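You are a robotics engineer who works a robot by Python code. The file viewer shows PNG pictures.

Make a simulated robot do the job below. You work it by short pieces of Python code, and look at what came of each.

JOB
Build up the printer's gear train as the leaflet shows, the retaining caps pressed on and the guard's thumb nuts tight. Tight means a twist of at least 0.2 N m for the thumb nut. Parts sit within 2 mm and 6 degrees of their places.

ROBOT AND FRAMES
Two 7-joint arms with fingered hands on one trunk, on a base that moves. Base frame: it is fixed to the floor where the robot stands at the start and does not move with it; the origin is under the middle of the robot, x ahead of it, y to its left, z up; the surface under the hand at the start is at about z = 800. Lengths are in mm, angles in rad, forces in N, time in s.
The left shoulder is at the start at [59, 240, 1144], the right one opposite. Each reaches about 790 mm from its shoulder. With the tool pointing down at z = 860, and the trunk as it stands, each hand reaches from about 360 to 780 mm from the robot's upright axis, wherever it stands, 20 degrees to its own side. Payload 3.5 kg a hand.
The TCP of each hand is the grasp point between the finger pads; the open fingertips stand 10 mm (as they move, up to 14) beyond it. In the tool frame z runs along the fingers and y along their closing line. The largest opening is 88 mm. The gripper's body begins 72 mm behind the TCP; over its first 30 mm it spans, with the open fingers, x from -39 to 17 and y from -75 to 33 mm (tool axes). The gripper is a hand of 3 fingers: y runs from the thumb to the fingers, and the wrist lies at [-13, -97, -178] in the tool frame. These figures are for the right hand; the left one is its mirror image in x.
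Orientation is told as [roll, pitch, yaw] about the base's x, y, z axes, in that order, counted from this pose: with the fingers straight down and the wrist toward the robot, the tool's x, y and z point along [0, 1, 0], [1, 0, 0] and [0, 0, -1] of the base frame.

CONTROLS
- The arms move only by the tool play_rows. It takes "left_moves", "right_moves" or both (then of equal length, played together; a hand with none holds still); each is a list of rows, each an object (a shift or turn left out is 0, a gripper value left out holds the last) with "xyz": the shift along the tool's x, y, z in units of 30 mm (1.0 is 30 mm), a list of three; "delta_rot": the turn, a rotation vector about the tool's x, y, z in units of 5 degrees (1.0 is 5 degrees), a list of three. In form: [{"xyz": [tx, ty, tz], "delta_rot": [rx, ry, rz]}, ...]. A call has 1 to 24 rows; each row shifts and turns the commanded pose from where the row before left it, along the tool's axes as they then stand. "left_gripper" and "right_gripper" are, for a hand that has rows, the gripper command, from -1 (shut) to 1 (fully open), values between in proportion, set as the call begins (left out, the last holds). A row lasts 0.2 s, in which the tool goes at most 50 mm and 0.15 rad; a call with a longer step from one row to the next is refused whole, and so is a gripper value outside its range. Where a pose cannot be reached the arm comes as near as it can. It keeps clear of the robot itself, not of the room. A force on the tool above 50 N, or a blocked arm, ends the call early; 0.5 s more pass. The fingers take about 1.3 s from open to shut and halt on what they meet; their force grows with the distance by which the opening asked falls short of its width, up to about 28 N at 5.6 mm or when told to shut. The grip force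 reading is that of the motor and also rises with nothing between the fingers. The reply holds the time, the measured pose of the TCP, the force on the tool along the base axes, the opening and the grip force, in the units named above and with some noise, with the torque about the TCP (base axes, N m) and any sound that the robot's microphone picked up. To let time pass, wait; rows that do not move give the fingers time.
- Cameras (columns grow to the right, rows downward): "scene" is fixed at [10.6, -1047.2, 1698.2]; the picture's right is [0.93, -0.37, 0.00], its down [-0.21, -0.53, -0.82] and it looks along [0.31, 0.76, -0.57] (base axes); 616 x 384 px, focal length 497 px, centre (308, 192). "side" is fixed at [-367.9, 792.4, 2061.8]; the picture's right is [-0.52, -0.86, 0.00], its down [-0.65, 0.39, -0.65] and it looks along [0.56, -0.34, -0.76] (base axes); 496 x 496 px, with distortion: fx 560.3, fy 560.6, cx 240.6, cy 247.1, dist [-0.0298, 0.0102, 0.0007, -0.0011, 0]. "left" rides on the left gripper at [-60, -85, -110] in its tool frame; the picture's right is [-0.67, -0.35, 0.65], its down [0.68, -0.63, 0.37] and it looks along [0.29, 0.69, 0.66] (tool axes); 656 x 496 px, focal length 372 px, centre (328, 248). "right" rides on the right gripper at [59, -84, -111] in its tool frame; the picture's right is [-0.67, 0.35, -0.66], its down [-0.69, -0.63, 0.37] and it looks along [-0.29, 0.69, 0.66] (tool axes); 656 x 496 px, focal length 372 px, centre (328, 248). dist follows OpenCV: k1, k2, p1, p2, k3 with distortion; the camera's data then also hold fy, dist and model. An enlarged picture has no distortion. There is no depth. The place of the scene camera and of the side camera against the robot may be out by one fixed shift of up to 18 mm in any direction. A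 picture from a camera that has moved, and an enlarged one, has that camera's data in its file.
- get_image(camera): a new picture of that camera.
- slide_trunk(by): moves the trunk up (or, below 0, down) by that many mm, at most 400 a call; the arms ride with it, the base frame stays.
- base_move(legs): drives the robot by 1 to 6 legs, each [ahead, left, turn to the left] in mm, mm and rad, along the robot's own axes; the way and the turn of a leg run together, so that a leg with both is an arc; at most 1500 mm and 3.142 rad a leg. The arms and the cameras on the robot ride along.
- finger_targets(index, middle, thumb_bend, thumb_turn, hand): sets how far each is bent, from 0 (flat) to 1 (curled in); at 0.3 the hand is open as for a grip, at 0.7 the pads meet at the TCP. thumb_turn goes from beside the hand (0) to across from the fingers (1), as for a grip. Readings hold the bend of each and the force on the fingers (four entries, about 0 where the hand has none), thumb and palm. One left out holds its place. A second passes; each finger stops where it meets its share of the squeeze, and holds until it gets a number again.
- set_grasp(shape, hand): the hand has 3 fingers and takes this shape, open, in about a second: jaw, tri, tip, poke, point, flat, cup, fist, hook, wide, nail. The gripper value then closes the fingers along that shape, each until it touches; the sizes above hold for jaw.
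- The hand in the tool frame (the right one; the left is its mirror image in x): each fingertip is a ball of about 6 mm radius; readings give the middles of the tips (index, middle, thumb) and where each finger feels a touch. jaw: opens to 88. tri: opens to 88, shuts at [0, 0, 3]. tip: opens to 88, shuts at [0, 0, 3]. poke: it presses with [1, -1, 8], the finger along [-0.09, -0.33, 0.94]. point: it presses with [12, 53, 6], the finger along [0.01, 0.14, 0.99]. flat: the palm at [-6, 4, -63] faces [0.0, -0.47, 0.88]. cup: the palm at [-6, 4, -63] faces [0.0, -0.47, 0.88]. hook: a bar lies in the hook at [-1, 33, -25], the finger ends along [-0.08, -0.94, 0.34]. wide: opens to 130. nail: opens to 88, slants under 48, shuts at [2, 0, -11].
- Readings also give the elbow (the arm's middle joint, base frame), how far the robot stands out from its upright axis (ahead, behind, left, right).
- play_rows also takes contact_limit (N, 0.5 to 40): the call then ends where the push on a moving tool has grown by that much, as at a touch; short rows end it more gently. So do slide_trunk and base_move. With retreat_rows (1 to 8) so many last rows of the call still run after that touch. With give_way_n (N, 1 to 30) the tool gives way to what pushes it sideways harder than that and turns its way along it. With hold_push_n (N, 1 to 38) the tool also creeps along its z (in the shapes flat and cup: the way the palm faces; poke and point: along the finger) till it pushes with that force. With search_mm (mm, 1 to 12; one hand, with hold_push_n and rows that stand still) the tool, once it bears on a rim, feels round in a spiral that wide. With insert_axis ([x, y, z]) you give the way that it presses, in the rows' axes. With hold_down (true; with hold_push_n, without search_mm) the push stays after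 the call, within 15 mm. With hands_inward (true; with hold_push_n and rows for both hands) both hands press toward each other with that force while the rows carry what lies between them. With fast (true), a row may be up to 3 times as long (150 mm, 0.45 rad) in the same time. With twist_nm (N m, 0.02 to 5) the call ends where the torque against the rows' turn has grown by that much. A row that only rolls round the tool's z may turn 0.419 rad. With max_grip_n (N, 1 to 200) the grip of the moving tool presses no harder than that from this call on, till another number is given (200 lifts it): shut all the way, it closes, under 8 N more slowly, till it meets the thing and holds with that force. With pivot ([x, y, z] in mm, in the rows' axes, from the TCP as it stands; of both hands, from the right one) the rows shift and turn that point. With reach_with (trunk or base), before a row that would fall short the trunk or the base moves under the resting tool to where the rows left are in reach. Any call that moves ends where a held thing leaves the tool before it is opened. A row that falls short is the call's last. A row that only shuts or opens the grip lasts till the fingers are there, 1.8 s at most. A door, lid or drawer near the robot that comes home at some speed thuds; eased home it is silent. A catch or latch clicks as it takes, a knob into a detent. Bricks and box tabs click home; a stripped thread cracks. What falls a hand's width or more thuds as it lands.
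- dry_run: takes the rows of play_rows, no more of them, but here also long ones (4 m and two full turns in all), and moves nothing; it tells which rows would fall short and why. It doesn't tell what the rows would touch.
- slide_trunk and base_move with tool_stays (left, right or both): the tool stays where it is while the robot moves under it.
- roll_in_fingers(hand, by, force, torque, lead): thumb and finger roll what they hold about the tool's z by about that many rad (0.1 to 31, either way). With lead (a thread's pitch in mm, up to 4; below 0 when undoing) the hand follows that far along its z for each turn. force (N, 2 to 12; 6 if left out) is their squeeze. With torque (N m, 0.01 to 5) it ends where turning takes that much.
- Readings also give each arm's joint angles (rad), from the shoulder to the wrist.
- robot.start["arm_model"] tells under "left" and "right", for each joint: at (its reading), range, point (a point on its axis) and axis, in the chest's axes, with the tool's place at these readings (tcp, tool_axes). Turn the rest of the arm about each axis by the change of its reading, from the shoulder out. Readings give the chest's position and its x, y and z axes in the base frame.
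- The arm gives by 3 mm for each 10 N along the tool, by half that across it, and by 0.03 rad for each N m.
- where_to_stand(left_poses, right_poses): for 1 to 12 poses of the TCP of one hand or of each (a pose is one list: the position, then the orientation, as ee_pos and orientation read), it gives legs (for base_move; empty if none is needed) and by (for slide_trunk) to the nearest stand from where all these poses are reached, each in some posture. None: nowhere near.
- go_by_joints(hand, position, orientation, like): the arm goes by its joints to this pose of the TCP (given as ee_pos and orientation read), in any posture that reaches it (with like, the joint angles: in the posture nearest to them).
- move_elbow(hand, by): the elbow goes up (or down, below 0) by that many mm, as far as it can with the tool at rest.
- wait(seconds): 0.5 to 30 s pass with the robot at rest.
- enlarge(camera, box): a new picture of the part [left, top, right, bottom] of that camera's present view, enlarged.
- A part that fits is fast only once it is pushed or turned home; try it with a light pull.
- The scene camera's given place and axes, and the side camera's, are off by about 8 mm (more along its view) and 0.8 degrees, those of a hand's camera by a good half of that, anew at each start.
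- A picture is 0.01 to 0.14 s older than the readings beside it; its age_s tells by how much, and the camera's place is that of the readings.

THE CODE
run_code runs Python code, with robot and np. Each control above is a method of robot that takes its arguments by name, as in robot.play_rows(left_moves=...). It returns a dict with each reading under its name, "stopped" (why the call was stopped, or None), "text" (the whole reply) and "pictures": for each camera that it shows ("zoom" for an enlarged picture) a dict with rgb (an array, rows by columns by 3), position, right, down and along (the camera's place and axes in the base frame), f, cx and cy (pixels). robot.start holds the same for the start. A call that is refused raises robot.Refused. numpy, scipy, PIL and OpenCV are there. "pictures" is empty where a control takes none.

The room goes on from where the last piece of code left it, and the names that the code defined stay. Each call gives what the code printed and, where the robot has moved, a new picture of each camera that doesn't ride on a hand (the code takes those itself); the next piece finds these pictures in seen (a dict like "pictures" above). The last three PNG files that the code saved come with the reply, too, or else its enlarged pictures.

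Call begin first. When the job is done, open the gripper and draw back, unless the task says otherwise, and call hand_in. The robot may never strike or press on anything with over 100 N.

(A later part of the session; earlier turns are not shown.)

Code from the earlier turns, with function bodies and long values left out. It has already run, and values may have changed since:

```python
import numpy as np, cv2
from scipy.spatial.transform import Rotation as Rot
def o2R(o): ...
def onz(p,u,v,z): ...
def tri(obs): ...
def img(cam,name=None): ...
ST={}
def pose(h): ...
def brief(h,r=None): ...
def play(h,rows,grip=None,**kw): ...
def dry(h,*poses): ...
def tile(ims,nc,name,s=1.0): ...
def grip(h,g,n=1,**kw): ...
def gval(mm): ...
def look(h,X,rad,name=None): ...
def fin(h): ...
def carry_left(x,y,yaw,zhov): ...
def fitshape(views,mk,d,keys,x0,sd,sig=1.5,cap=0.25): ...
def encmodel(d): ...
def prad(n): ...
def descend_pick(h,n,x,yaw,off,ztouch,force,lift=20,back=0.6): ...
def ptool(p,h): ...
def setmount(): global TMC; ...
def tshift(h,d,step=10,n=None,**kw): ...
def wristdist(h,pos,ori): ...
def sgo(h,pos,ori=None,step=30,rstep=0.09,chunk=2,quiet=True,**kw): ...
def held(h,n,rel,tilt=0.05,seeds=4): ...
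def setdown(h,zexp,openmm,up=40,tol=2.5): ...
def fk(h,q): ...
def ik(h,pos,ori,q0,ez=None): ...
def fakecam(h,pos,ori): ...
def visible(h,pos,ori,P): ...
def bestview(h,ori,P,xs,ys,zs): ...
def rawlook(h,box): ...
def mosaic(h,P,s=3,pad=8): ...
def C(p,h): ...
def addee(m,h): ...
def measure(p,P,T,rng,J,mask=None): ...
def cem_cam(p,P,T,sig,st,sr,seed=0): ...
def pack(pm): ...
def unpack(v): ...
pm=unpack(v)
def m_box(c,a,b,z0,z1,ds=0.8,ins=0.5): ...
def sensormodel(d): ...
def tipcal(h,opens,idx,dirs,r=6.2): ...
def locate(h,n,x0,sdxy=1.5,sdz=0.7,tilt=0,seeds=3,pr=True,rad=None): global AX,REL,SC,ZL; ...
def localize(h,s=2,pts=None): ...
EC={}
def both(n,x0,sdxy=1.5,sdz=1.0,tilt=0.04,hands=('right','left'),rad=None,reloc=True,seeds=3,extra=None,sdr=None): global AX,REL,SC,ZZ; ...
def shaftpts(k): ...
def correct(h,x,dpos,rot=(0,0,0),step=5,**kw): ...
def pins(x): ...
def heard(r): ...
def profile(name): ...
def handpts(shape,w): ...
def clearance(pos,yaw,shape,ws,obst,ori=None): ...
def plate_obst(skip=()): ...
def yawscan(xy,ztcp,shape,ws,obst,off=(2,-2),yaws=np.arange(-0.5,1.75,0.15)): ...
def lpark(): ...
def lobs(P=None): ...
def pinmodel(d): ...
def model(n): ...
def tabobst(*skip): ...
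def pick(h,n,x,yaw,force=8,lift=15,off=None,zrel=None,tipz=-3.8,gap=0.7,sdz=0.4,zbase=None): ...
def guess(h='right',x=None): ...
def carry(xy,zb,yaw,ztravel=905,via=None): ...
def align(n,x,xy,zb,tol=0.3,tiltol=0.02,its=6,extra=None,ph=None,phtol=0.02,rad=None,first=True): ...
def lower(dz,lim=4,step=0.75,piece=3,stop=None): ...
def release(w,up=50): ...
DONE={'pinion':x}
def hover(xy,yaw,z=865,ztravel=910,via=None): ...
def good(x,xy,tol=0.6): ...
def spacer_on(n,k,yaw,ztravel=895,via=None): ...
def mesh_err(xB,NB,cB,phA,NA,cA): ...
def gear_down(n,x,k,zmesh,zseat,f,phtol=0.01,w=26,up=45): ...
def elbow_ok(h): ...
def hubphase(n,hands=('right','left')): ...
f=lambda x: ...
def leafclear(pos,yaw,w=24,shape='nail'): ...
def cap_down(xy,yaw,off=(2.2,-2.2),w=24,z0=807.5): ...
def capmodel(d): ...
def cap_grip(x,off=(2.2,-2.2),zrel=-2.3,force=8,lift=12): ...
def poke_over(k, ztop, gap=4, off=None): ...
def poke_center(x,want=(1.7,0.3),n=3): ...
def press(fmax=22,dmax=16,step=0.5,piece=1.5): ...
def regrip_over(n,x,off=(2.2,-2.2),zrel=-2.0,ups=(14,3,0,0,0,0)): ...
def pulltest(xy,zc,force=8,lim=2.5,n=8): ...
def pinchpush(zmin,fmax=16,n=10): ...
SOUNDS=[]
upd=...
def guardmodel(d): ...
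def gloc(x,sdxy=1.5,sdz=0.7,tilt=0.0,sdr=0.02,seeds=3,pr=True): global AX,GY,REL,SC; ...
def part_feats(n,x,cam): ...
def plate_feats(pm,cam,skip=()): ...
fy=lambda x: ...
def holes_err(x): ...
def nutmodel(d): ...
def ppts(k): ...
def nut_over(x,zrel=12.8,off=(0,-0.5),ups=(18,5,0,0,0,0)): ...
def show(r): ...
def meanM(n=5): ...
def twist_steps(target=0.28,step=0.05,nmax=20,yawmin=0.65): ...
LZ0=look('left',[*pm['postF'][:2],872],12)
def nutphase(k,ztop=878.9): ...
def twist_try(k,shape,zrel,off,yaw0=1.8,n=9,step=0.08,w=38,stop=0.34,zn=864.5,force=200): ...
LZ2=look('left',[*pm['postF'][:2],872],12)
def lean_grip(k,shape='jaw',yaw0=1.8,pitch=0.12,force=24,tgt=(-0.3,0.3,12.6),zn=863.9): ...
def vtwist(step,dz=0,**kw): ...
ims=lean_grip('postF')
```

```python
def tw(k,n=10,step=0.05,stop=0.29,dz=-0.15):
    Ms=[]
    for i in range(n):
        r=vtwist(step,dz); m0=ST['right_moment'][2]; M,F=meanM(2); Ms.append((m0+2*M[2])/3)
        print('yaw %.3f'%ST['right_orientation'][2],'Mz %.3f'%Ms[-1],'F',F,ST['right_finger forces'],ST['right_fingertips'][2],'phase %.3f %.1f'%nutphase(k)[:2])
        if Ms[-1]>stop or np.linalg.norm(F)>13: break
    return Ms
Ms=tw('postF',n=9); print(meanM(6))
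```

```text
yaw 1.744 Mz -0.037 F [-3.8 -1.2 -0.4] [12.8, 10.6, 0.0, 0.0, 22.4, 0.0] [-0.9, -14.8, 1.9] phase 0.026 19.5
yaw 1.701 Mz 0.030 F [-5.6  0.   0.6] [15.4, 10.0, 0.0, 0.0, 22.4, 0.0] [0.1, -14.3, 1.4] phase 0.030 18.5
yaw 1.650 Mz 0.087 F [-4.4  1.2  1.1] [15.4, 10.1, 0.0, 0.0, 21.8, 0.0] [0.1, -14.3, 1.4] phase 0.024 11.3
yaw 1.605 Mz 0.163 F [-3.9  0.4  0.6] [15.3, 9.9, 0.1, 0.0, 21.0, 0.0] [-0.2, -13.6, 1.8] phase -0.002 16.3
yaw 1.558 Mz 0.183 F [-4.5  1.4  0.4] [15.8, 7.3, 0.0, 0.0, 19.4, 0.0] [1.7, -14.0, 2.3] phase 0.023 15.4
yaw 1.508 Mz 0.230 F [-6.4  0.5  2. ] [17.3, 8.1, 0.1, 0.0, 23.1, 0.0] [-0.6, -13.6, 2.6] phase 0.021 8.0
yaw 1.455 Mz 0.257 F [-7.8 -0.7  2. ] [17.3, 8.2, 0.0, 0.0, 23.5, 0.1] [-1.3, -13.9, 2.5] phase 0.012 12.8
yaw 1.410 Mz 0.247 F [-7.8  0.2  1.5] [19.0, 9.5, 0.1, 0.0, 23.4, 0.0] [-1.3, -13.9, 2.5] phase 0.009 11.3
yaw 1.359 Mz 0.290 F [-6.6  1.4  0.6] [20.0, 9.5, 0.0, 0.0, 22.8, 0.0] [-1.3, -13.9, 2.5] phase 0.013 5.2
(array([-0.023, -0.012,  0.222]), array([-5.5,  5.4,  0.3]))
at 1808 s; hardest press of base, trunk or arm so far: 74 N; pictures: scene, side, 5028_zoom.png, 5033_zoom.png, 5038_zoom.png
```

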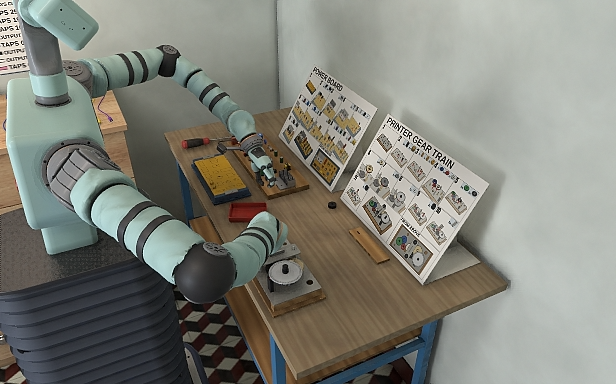

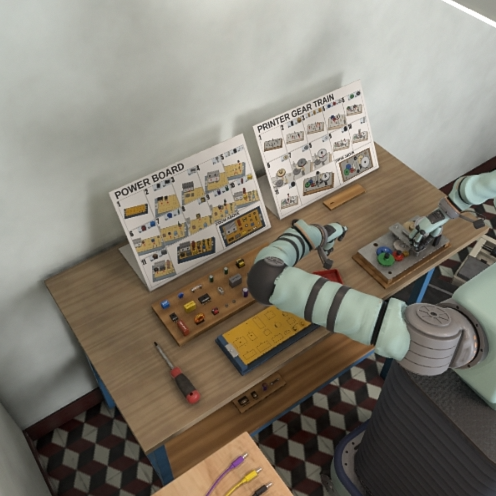

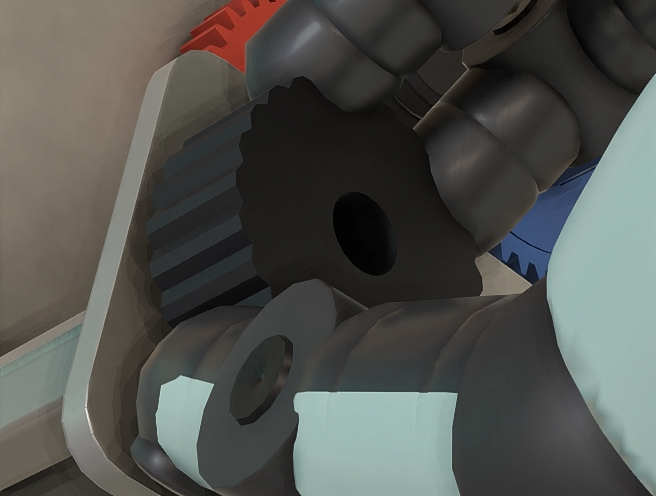

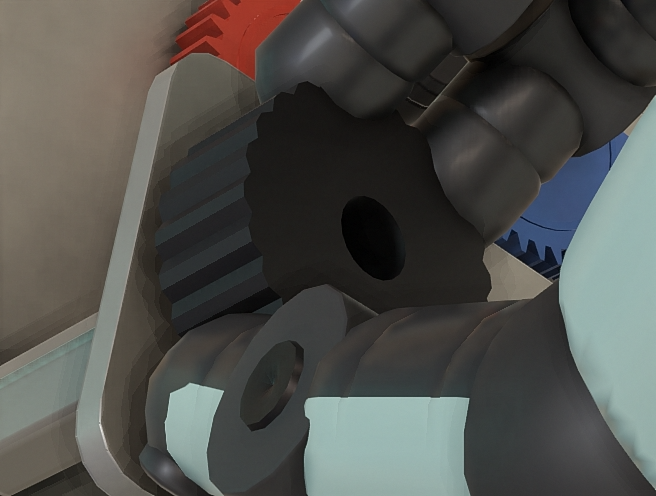

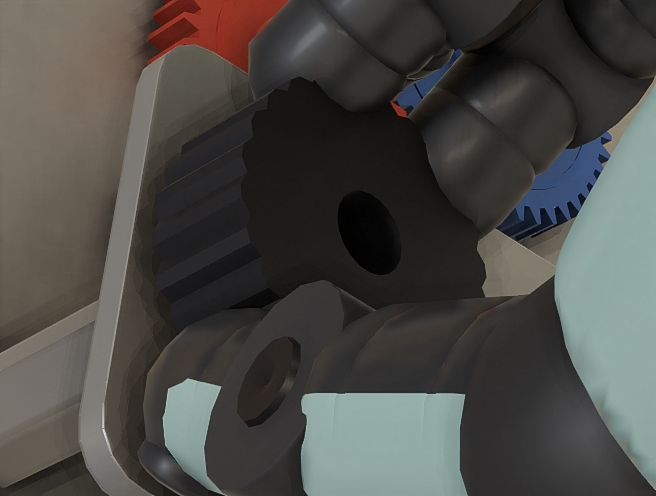

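```python
grip('right',gval(40),6); print(brief('right'),fin('right'))
r=tshift('right',[0,0,45],step=5,contact_limit=4); print(brief('right'))
p=pose('right')[0]; sgo('right',p,[0,0,1.2],chunk=4)
x,ims=both('nut',[*pm['postF'],864,0,0,0],0.5,1.0,0.02,seeds=5); DONE['nutF']=x
PL=img('left')
print(lpark())
print(sgo('right',[380,-90,925],[0,0,0.8],chunk=4),sgo('right',[490,30,890],[0,0,0.6],chunk=4))
upd(robot.set_grasp(shape='tri',hand='right')); grip('right',gval(38),5)
PA=img('right'); print(sgo('right',[500,0,880],[0,0,1.0],chunk=4)); PB=img('right')
tile([np.asarray(PA['rgb']),np.asarray(PB['rgb'])],2,'a.png',1); print(ST['right_joint angles'],ST['right_elbow'])
```

```text
right t=1813.3 pos [249.0, -151.9, 876.5] ori [0.006, -0.126, 1.354] F [0.0, -1.0, -0.6] M [-0.01, 0.02, 0.0] open 41.5 grip 0.0 stop=None tips [[5.4, 25.6, 2.7], [-9.1, 26.0, 3.4], [-0.2, -25.9, 2.1]] f [0.0, 0.1, 0.0, 0.1, 0.0, 0.0] touch None
right t=1815.6 pos [247.8, -155.6, 921.5] ori [0.003, -0.126, 1.345] F [0.0, -0.2, 0.6] M [-0.02, 0.05, -0.01] open 40.8 grip 0.1 stop=None
nut [ 249.33 -154.35  863.64] [0.001 0.007 0.   ] score 0.52 in tool [ 1.39  1.92 57.13] loc r 0.65/406 l 0.49/831
True
True True
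True
[1.236, 0.442, -1.073, 0.803, 1.801, -0.962, -0.269] [213.2, -238.3, 1117.3]
at 1830 s; hardest press of base, trunk or arm so far: 74 N; pictures: scene, side, a.png
```

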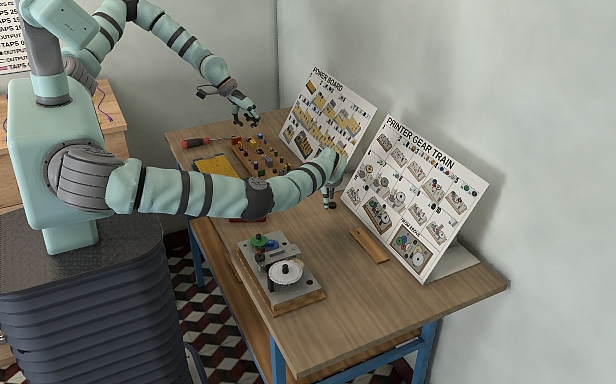

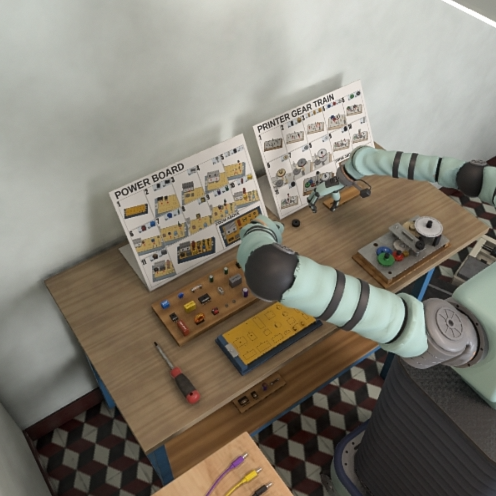

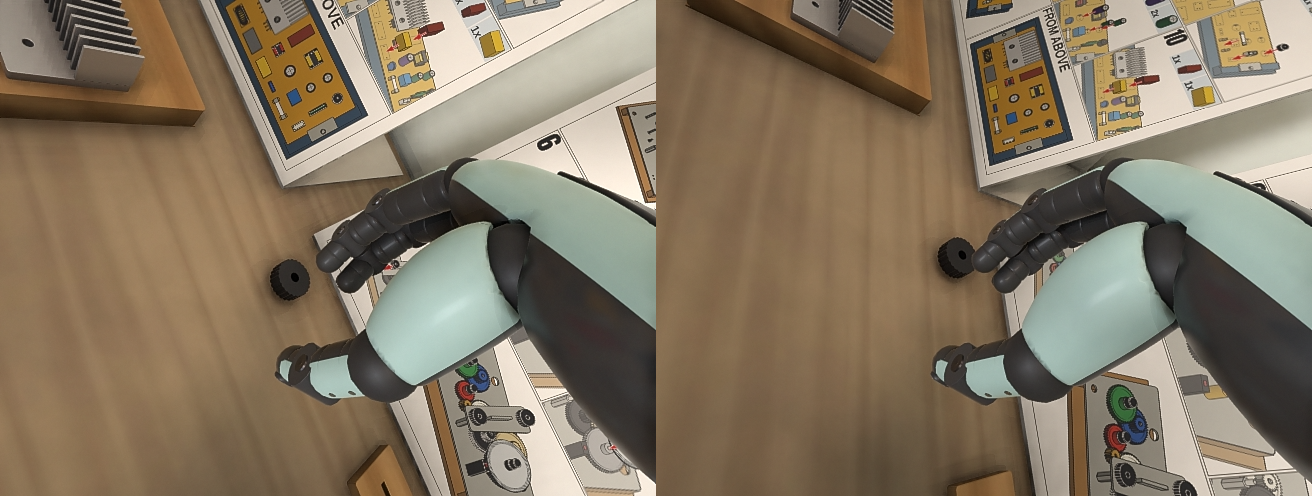

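```python
X,res=tri([(PA,295,278),(PB,962-656,256)]); print('nut',X,res)
print('our corner',onz(PA,314,235,801),'other corner',onz(PA,283,187,801),onz(PB,979-656,191,801),'board corner',onz(PA,205,110,808),onz(PB,931-656,101,808))
XN=X.copy()
for yaw in (0.4,0.6,0.8,0.9,1.0,1.1,1.2,1.3):
    print(yaw,leafclear([X[0],X[1],813],yaw,38,'tri'),dry('right',([X[0],X[1],870],[0,0,yaw]),([X[0],X[1],812],[0,0,yaw])).split('\n')[0][:190])
```

```text
nut [547.34350646  61.15430531 815.95424226] [0.75, 0.75]
our corner [593.81525948  92.322189   801.        ] other corner [580.4905028  134.95058917 801.        ] [581.59259897 135.33491008 801.        ] board corner [529.22614066 191.74346755 808.        ] [529.79390166 197.87060563 808.        ]
0.4 2.4 right hand would fall short: row 4, 5 (row 4: the arm is stretched; short by 14.0 mm and 0.087 rad; the last pose is in reach with the trunk moved by -150.0 mm; with reach_with the robot loo
0.6 3.9 right hand would fall short: row 3, 4 (row 3: the arm is stretched; short by 21.0 mm and 0.105 rad; the last pose is in reach with the trunk moved by -150.0 mm; with reach_with the robot loo
0.8 6.6 right hand would fall short: row 2, 3 (row 2: the arm is stretched; short by 34.0 mm and 0.087 rad; the last pose is in reach with the trunk moved by -150.0 mm; with reach_with the robot loo
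0.9 8.4 right hand would fall short: row 2, 3 (row 2: the arm is stretched; short by 39.0 mm and 0.052 rad; the last pose is in reach with the trunk moved by -150.0 mm; with reach_with the robot loo
1.0 10.4 right hand would fall short: row 1, 2, 3 (row 1: the arm is stretched; short by 4.0 mm and 0.0 rad; the last pose is in reach with the trunk moved by -150.0 mm; with reach_with the robot loo
1.1 12.7 right hand would fall short: row 1, 2, 3 (row 1: the arm is stretched; short by 8.0 mm and 0.0 rad; the last pose is in reach with the trunk moved by -200.0 mm; with reach_with the robot loo
1.2 15.2 right hand would fall short: row 1, 2, 3 (row 1: the arm is stretched; short by 11.0 mm and 0.017 rad; the last pose is in reach with the trunk moved by -200.0 mm; with reach_with the robot 
1.3 16.9 right hand would fall short: row 1, 2, 3 (row 1: the arm is stretched; short by 14.0 mm and 0.052 rad; the last pose is in reach with the trunk moved by -200.0 mm; with reach_with the robot
at 1830 s; hardest press of base, trunk or arm so far: 74 N; pictures: scene, side
```

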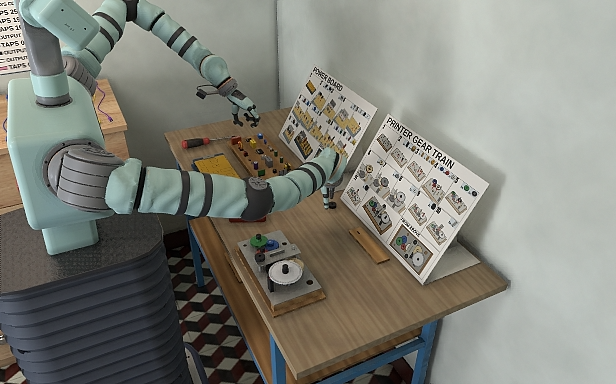

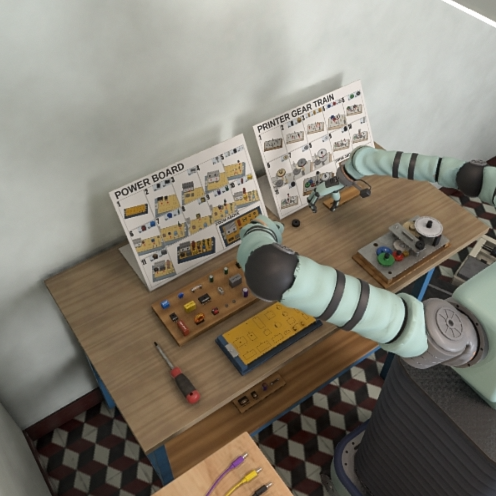

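```python
print(sgo('right',[490,10,880],[0,0,0.85],chunk=4))
r=robot.slide_trunk(by=-155,tool_stays='both'); upd(r); print(r['stopped'],ST['left_elbow'],ST['right_elbow'],ST['chest position'])
t=dry('right',([XN[0],XN[1],870],[0,0,0.85]),([XN[0],XN[1],811],[0,0,0.85])); print(t.split('\n')[0])
if t.startswith('every'):
    print(sgo('right',[XN[0],XN[1],862],[0,0,0.85],chunk=4))
    x1,a=nut_over(np.array([XN[0],XN[1],800.5,0,0,0]),zrel=12.8,off=(0.6,-0.3),ups=(20,6,0,0,0)); print(brief('right'),ST['right_elbow']); tile([a],1,'a.png',1)
```

```text
True
None [29.2, 499.0, 1235.5] [275.5, -313.5, 1044.9] [-82.1, 27.4, 1040.0]
every row is in reach
True
nut [544.79  58.51 800.73] [0. 0. 0.] score 0.58 in tool [ 2.11 -6.04 59.11] [ 0.002 -0.002]
nut [544.05  58.98 801.25] [0. 0. 0.] score 0.52 in tool [ 0.43  0.34 31.81] [ 0.003 -0.001]
nut [543.96  59.12 801.25] [0. 0. 0.] score 0.56 in tool [ 0.64  1.06 19.09] [ 0.003 -0.002]
nut [545.23  59.22 802.2 ] [0. 0. 0.] score 0.56 in tool [ 0.36 -0.9  12.97] [ 0.003 -0.003]
right t=1840.0 pos [545.1, 59.4, 812.9] ori [0.002, 0.001, 0.848] F [0.5, 0.3, -0.1] M [-0.01, 0.0, -0.03] open 38.5 grip 0.1 stop=None [289.9, -233.3, 1001.2]
at 1840 s; hardest press of base, trunk or arm so far: 74 N; pictures: scene, side, a.png
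```

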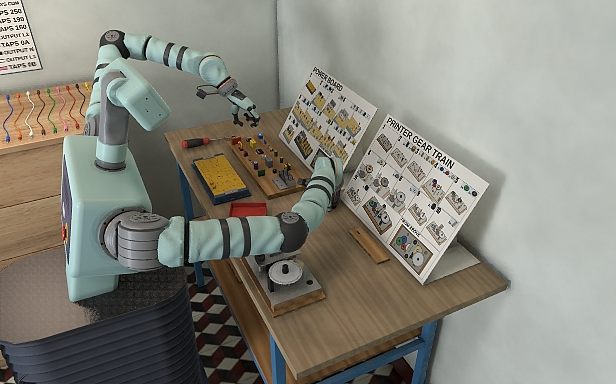

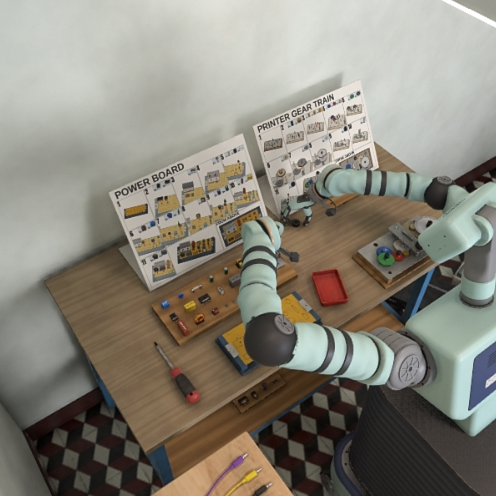

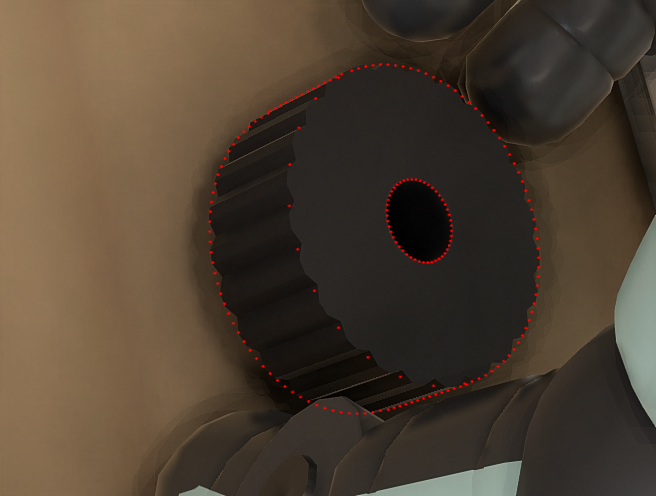

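```python
x=x1
grip('right',-1,8,max_grip_n=10); print(brief('right'),fin('right'))
z0=pose('right')[0]; tshift('right',[0,0,15],step=4); x[:3]+=pose('right')[0]-z0
x,a=locate('right','nut',x,1.2,0.7,0.04,seeds=4)
if SC>0.3 and ST['right_opening']>14:
    print(sgo('right',[535,50,850],None,chunk=5,step=12),ST['right_elbow'],sgo('right',[440,-50,855],[0,0,0.7],chunk=3,step=25),ST['right_elbow'],fin('right'))
    r=robot.slide_trunk(by=155,tool_stays='both'); upd(r); print(r['stopped'],ST['left_elbow'],ST['right_elbow'],ST['chest position'])
    x=guess(); x,a=locate('right','nut',x,1,0.7,0.04,seeds=4); print(fin('right'))
tile([a],1,'a.png',0.9)
```

```text
right t=1842.4 pos [545.1, 59.3, 813.3] ori [0.002, 0.001, 0.848] F [0.6, 0.5, 0.2] M [0.02, 0.01, 0.03] open 18.3 grip 7.1 stop=None tips [[7.0, 14.3, 3.6], [-8.2, 14.3, 3.6], [0.1, -17.5, 3.2]] f [2.2, 5.2, 0.0, 0.1, 7.2, 0.1] touch [[6.2, 10.1, 2.5], [-7.3, 10.1, 2.9], [0.2, -14.1, 3.5]]
nut [542.96  58.01 815.32] [-0.027  0.055  0.   ] score 0.42 in tool [ 0.38 -4.24 13.16] [-0.022  0.054]
True [290.7, -252.3, 1021.7] True [242.4, -376.5, 1041.5] tips [[7.0, 13.0, 2.7], [-6.4, 12.5, 3.4], [-0.5, -17.4, 3.4]] f [2.6, 7.0, 0.0, 0.1, 9.3, 0.0] touch [[6.4, 8.7, 3.4], [-7.1, 10.1, 2.6], [-0.6, -14.7, 2.5]]
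None [75.3, 474.7, 1343.6] [194.3, -327.3, 1125.8] [-140.9, 23.5, 1203.7]
nut [440.58 -54.41 843.1 ] [-0.006  0.035  0.   ] score 0.46 in tool [ 0.14 -3.95 13.22] [-0.017  0.025]
tips [[7.0, 13.0, 2.7], [-6.4, 12.5, 3.4], [-0.5, -17.4, 3.4]] f [2.6, 7.0, 0.0, 0.0, 9.1, 0.0] touch [[5.8, 8.4, 3.3], [-7.2, 9.6, 3.8], [-1.0, -13.5, 2.6]]
at 1850 s; hardest press of base, trunk or arm so far: 74 N; pictures: scene, side, a.png
```

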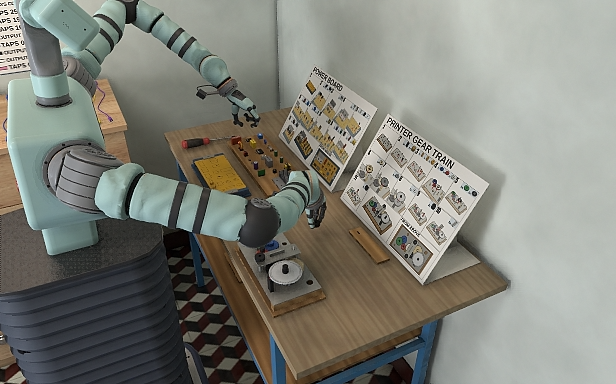

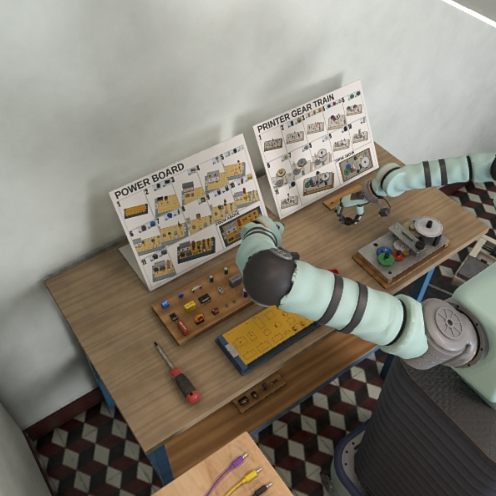

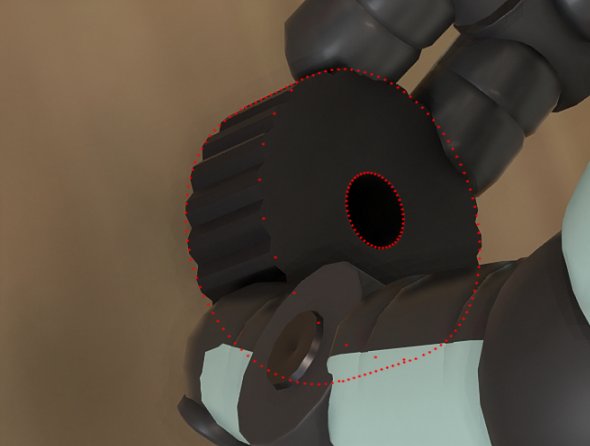

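```python
ok=carry(pm['postB'],880,0.6,ztravel=905); print(ok,brief('right'),ST['right_joint angles'],ST['right_elbow'])
if ok:
    x=guess(); x,ims=align('nut',x,pm['postB'],875,tol=0.35,tiltol=0.02,its=7,extra=ppts('postB')); print(fin('right'),brief('right'))
    tile(ims,2,'a.png',0.9)
```

```text
tips [[6.9, 13.6, 3.4], [-7.7, 12.2, 3.2], [-0.4, -18.0, 3.5]] f [2.2, 6.8, 0.0, 0.1, 8.9, 0.1] touch [[4.7, 9.9, 3.0], [-6.6, 9.2, 2.9], [-1.1, -14.2, 2.5]]
True right t=1857.3 pos [343.7, -142.9, 892.2] ori [0.005, 0.001, 0.595] F [0.5, -1.0, 0.0] M [0.02, -0.01, -0.01] open 18.9 grip 10.2 stop=None [1.007, 1.201, -1.255, 1.997, 1.072, -0.873, 0.983] [118.6, -439.4, 1163.5]
nut [ 343.04 -147.25  877.42] [-0.002  0.017  0.   ] score 0.52 in tool [-1.03 -2.87 14.14] loc r 0.76/346 l 0.49/831
nut [ 342.26 -147.1   874.21] [-0.004 -0.003  0.   ] score 0.53 in tool [-1.27 -2.84 14.19] loc r 0.74/345 l 0.48/832
nut [ 341.67 -147.41  875.2 ] [0.021 0.006 0.   ] score 0.52 in tool [-1.1  -2.75 14.07] loc r 0.72/349 l 0.47/830
nut [ 341.08 -147.63  874.4 ] [0.007 0.008 0.   ] score 0.53 in tool [-1.06 -2.7  14.11] loc r 0.73/352 l 0.48/832
nut [ 340.14 -146.43  874.74] [0.012 0.001 0.   ] score 0.52 in tool [-0.35 -2.51 14.29] loc r 0.72/351 l 0.48/832
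nut [ 341.62 -146.8   875.25] [ 0.018 -0.003  0.   ] score 0.53 in tool [-0.3  -2.38 14.32] loc r 0.74/353 l 0.48/832
nut [ 341.61 -146.38  875.01] [-0.009 -0.008  0.   ] score 0.53 in tool [-0.39 -2.33 14.31] loc r 0.73/350 l 0.48/831
nut [ 341.37 -147.55  874.69] [-0.012 -0.008  0.   ] score 0.55 in tool [-0.64 -2.39 14.13] loc r 0.73/351 l 0.48/832
left over [ 0.03 -0.29 -0.31] [-0.012 -0.008]
tips [[6.8, 13.9, 3.6], [-8.3, 14.3, 3.6], [0.0, -18.1, 2.4]] f [1.7, 7.6, 0.0, 0.0, 9.4, 0.0] touch [[4.3, 10.0, 3.0], [-6.6, 10.8, 3.1], [-1.4, -13.8, 1.1]] right t=1861.6 pos [341.4, -144.7, 889.9] ori [-0.043, 0.008, 0.594] F [-0.9, -0.1, -0.1] M [0.01, 0.0, 0.02] open 19.2 grip 9.8 stop=None
at 1862 s; hardest press of base, trunk or arm so far: 74 N; pictures: scene, side, a.png
```

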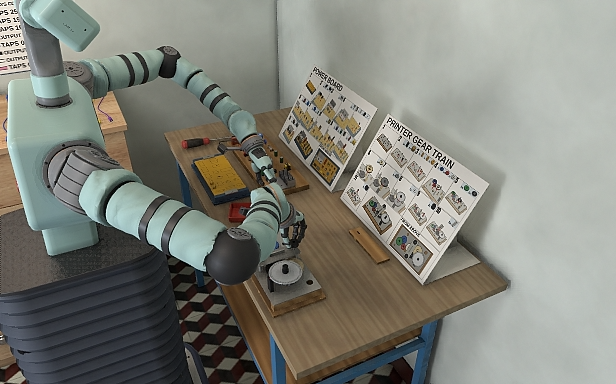

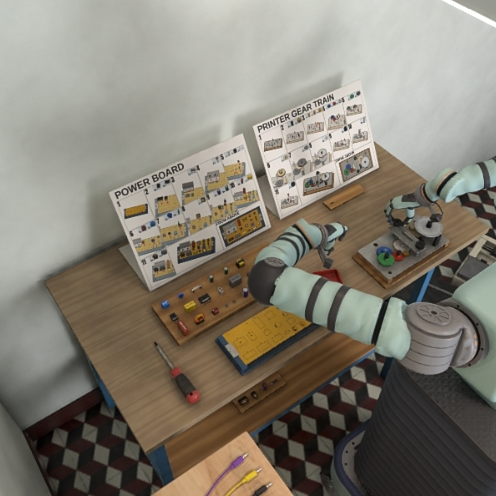

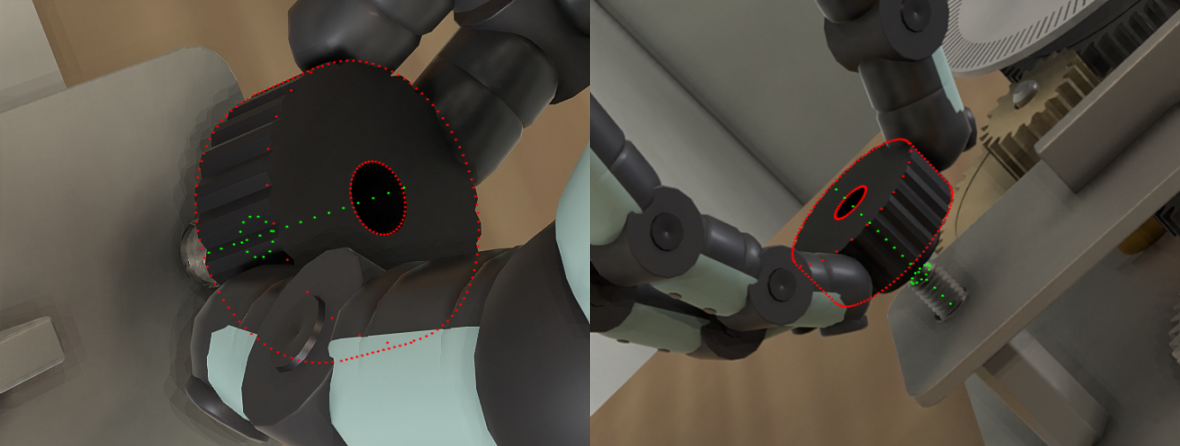

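```python
z0=x[2]; dz=lower(12,lim=3,step=0.75,piece=3); x[2]=z0-dz
x,ims=both('nut',x,0.7,1.0,0.03,extra=ppts('postB'),seeds=5); print(fin('right'))
if x[2]<869.5:
    print(release(38,25))
    x,im2=both('nut',[*pm['postB'],868,0,0,0],0.5,1.0,0.03,extra=ppts('postB'),seeds=5); ims+=im2
tile(ims,2,'a.png',0.8)
```

```text
cmd 3.0 z 887.8 F [0.3, -0.1, 0.7] [] 
  cmd 6.0 z 883.4 F [0.7, 1.4, 0.0] [] 
  cmd 9.0 z 881.9 F [-0.3, 2.7, -1.3] [] STOP
nut [ 341.01 -147.12  867.91] [-0.003  0.006  0.   ] score 0.53 in tool [ 0.24 -2.16 14.27] loc r 0.73/351 l 0.47/832
tips [[6.8, 13.9, 3.6], [-8.3, 14.3, 3.6], [0.0, -18.1, 2.4]] f [2.6, 8.1, 0.0, 0.0, 9.0, 0.0] touch [[6.8, 9.9, 2.9], [-6.7, 9.5, 3.3], [-0.9, -13.8, 2.0]]
True
nut [ 341.18 -147.14  867.86] [-0.001 -0.003  0.   ] score 0.70 in tool [ 2.43 -1.5  39.76] loc r 0.70/387 l 0.48/832
at 1869 s; hardest press of base, trunk or arm so far: 74 N; pictures: scene, side, a.png
```

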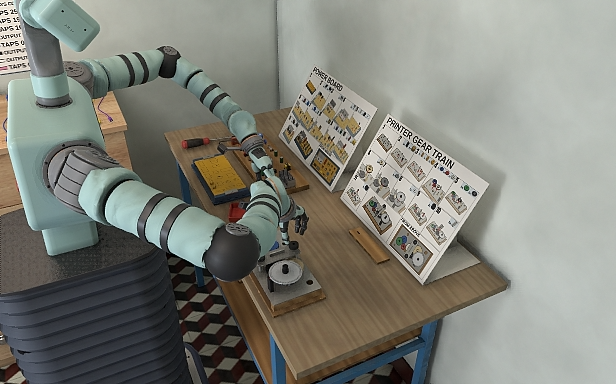

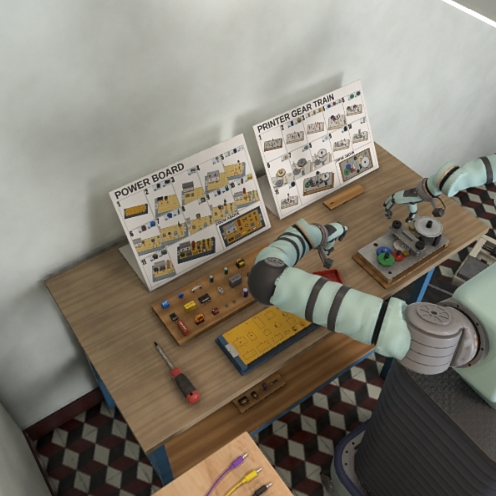

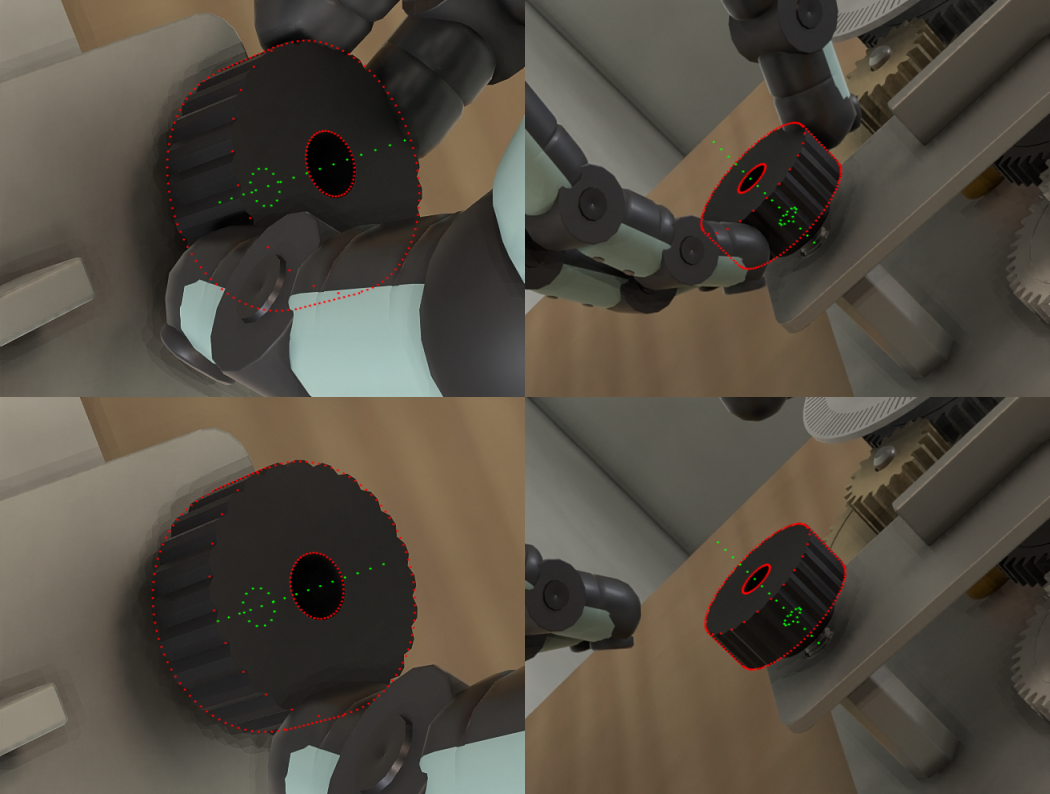

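```python
p,R=pose('right'); c=p+R@REL
sgo('right',[c[0],c[1],p[2]+5],[0,0,1.5],chunk=4)
upd(robot.set_grasp(shape='tip',hand='right')); grip('right',gval(36),8)
x1,a=nut_over(x,zrel=12.5); print(brief('right'),ST['right_joint angles'])
if x1 is not None:
    r=robot.roll_in_fingers(hand='right',by=15,force=8,lead=1.2); upd(r); show(r)
    x,ims=both('nut',[*pm['postB'],865,0,0,0],0.5,1.0,0.02,seeds=5); tile([a]+ims,3,'a.png',0.75)
```

```text
nut [ 339.58 -147.74  869.38] [0. 0. 0.] score 0.53 in tool [ 0.67 -2.6  43.9 ] [0.002 0.005]
nut [ 340.78 -147.35  869.04] [0. 0. 0.] score 0.53 in tool [-0.61 -0.8  30.37] [-0.001  0.006]
nut [ 340.94 -149.17  869.17] [0. 0. 0.] score 0.56 in tool [ 0.43 -1.19 17.32] [0.001 0.006]
nut [ 340.55 -147.94  869.31] [0. 0. 0.] score 0.64 in tool [ 0.61  0.54 13.16] [0.001 0.004]
nut [ 341.32 -148.56  868.84] [0. 0. 0.] score 0.57 in tool [ 0.02 -0.29 12.8 ] [-0.002  0.005]
right t=1880.4 pos [340.8, -147.5, 882.4] ori [0.0, -0.004, 1.502] F [0.5, 0.4, 0.3] M [-0.03, -0.01, -0.01] open 36.4 grip 0.0 stop=None [1.019, 1.121, -1.203, 1.646, 2.171, -0.967, -0.719]
time: 1924.8
right_ee_pos: [341.5, -147.9, 879.8]
right_orientation: [0.0, -0.004, 1.502]
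right_wrist_force: [-0.4, 0.1, 0.7]
right_mean force: [-0.15, 1.23, 0.23]
right_moment: [0.01, -0.01, 0.02]
right_opening: 26.5
right_grasp_force: 0.0
right_shape: tip
right_bend: [0.56, 0.96, 0.6, 1.0]
right_finger forces: [0.1, 0.0, 0.1, 0.0, 0.0, 0.1]
right_fingertips: [[4.8, 20.9, 4.0], [-6.5, -1.3, -43.3], [-5.6, -20.0, 4.0]]
right_joint angles: [1.014, 1.115, -1.203, 1.639, 2.169, -0.963, -0.726]
right_elbow: [133.6, -425.0, 1145.3]
hardest press of base, trunk or arm so far: 74 N
stops so far: 1
fingers rolled: 15.027
strokes: 21
nut [ 341.07 -147.23  864.58] [-0.004  0.004  0.   ] score 0.47 in tool [-0.2   0.53 14.11] loc r 0.72/541 l 0.48/832
at 1925 s; hardest press of base, trunk or arm so far: 74 N; pictures: scene, side, a.png
```

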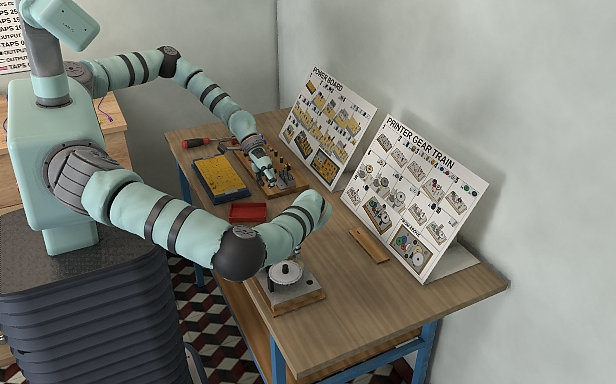

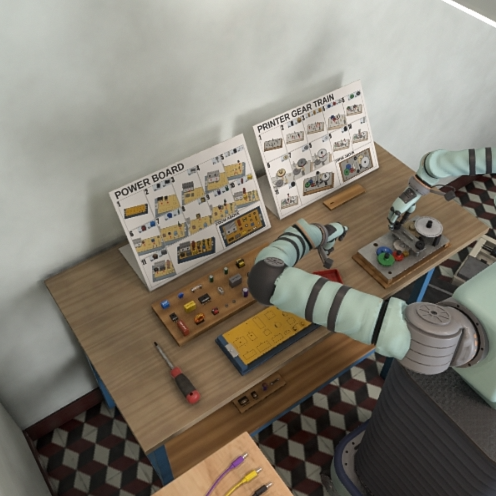

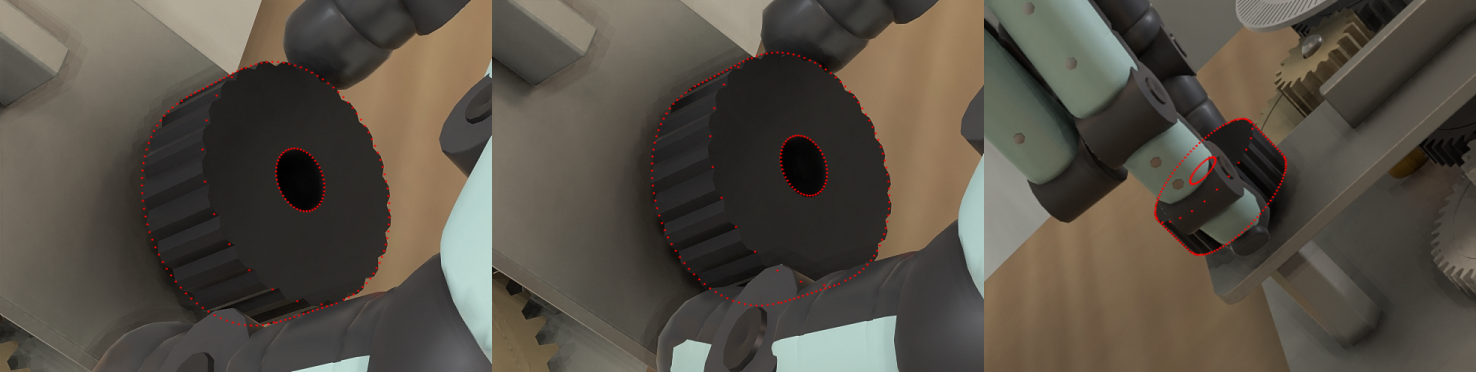

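```python
tshift('right',[0,0,-0.7],step=0.5,contact_limit=3)
r=robot.roll_in_fingers(hand='right',by=6,force=8,lead=1.2); upd(r); show(r)
x,ims=both('nut',[*pm['postB'],864,0,0,0],0.5,1.0,0.02,seeds=5); tile(ims,2,'a.png',0.9)
```

```text
time: 1960.2
right_ee_pos: [340.0, -148.0, 876.8]
right_orientation: [-0.004, -0.003, 1.93]
right_wrist_force: [-0.1, 0.2, 0.1]
right_mean force: [-2.07, -0.69, 0.39]
right_moment: [-0.04, -0.02, -0.01]
right_opening: 26.2
right_grasp_force: 0.0
right_shape: tip
right_bend: [0.56, 0.93, 0.58, 1.0]
right_finger forces: [0.0, 0.0, 0.0, 0.0, 0.1, 0.0]
right_fingertips: [[0.2, 19.8, 3.7], [-7.1, -2.9, -40.2], [1.5, -20.3, 2.6]]
right_joint angles: [0.96, 0.953, -1.007, 1.438, 2.34, -1.464, -0.977]
right_elbow: [150.0, -394.9, 1111.6]
hardest press of base, trunk or arm so far: 74 N
stops so far: 1
fingers rolled: 6.004
strokes: 9
nut [ 341.03 -146.98  863.78] [ 0.007 -0.002  0.   ] score 0.40 in tool [-1.3  -0.47 13.83] loc r 0.71/510 l 0.50/832
at 1960 s; hardest press of base, trunk or arm so far: 74 N; pictures: scene, side, a.png
```

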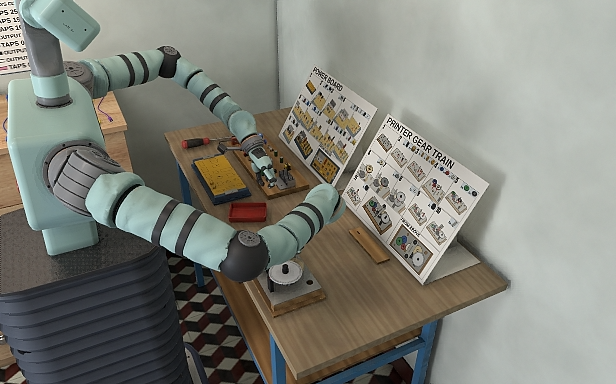

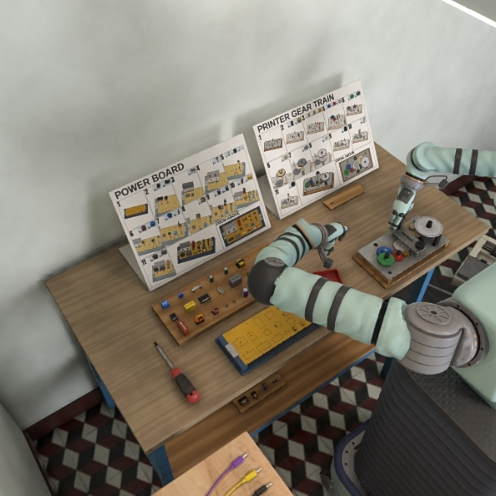

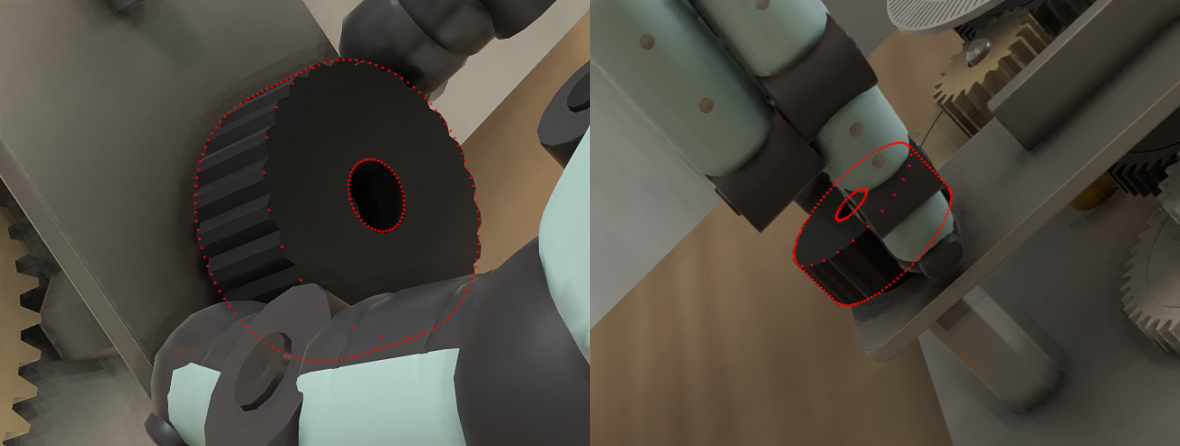

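```python
grip('right',gval(38),5); tshift('right',[0,0,25],step=5,contact_limit=4)
upd(robot.set_grasp(shape='jaw',hand='right')); grip('right',gval(38),8)
p=pose('right')[0]; sgo('right',p,[0,0,1.85],chunk=4)
x1,a=nut_over(np.array([*pm['postB'],864.5,0,0,0]),zrel=19,off=(0,-0.5),ups=(6,0))
ims=lean_grip('postB',yaw0=1.85)
Ms=tw('postB',n=12); print(meanM(5),SOUNDS)
```

```text
nut [ 341.67 -148.03  864.89] [0. 0. 0.] score 0.50 in tool [-0.85 -1.87 36.46] [-0.001  0.003]
nut [ 340.13 -148.47  866.79] [0. 0. 0.] score 0.52 in tool [ 0.33 -1.08 26.15] [0.001 0.004]
nut [ 341.32 -149.32  865.49] [0. 0. 0.] score 0.59 in tool [-0.05  0.22 19.2 ] [-0.001  0.005]
thumb side lower by 2.035107523911629
nut [ 340.93 -147.98  864.5 ] [0. 0. 0.] score 0.59 in tool [-0.08 -1.16 19.81] loc r 0.70/505
   mid in tool [-0.02  0.03  9.88]
nut [ 340.94 -147.83  864.4 ] [0. 0. 0.] score 0.54 in tool [-0.58 -1.42 16.75] loc r 0.70/503
   mid in tool [-0.56 -0.28  6.82]
nut [ 340.9  -147.88  864.41] [0. 0. 0.] score 0.53 in tool [-1.51 -0.86 13.1 ] loc r 0.70/504
   mid in tool [-1.49  0.27  3.17]
nut [ 340.91 -147.99  864.46] [0. 0. 0.] score 0.59 in tool [-0.02 -0.85 12.4 ] loc r 0.70/504
   mid in tool [0.02 0.29 2.46]
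free (array([-0.03 ,  0.01 ,  0.007]), array([-0.2,  0.1, -0. ])) [341.3, -148.7, 877.1]
gripped (array([-0.025,  0.005, -0.005]), array([-3.8,  0.5, -0.2])) tips [[10.0, 12.2, 3.1], [-10.3, 16.4, 2.8], [0.8, -14.1, 2.5]] f [11.7, 9.7, 0.1, 0.0, 20.0, 0.0] touch [[8.1, 9.9, 2.3], [-8.9, 13.1, 3.2], [0.5, -11.1, 1.1]] 23.8
yaw 1.803 Mz 0.113 F [-10.8  -0.6  -0.6] [21.4, 10.5, 0.1, 0.0, 19.7, 0.0] [-1.4, -14.3, 2.1] phase 0.103 14.7
yaw 1.752 Mz 0.167 F [-10.2  -1.5  -0. ] [16.2, 9.8, 0.1, 0.0, 19.4, 0.1] [-0.3, -14.5, 2.1] phase 0.093 15.9
yaw 1.707 Mz 0.160 F [-8.1 -0.6  0.6] [17.6, 11.7, 0.1, 0.1, 19.8, 0.1] [0.1, -14.9, 2.0] phase 0.079 13.1
yaw 1.653 Mz 0.160 F [-8.8  0.8 -0.6] [15.6, 11.7, 0.0, 0.0, 20.2, 0.0] [3.0, -14.4, 2.1] phase -0.008 8.3
yaw 1.606 Mz 0.157 F [-9.8 -1.  -0.4] [15.4, 11.4, 0.0, 0.0, 21.6, 0.1] [2.6, -14.1, 1.8] phase -0.011 8.9
yaw 1.553 Mz 0.223 F [-11.3   0.7  -0.2] [16.0, 12.2, 0.1, 0.0, 21.6, 0.1] [1.8, -14.1, 2.3] phase -0.015 8.2
yaw 1.505 Mz 0.223 F [-13.    1.5  -0.2] [18.0, 12.3, 0.0, 0.0, 22.5, 0.0] [0.8, -13.7, 2.7] phase -0.032 8.1
(array([-0.028,  0.01 ,  0.146]), array([-11.9,   7.7,  -0.1])) [(1360.9, 'heard: snap')]
at 1991 s; hardest press of base, trunk or arm so far: 74 N; pictures: scene, side, 5362_zoom.png, 5367_zoom.png, 5372_zoom.png
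```

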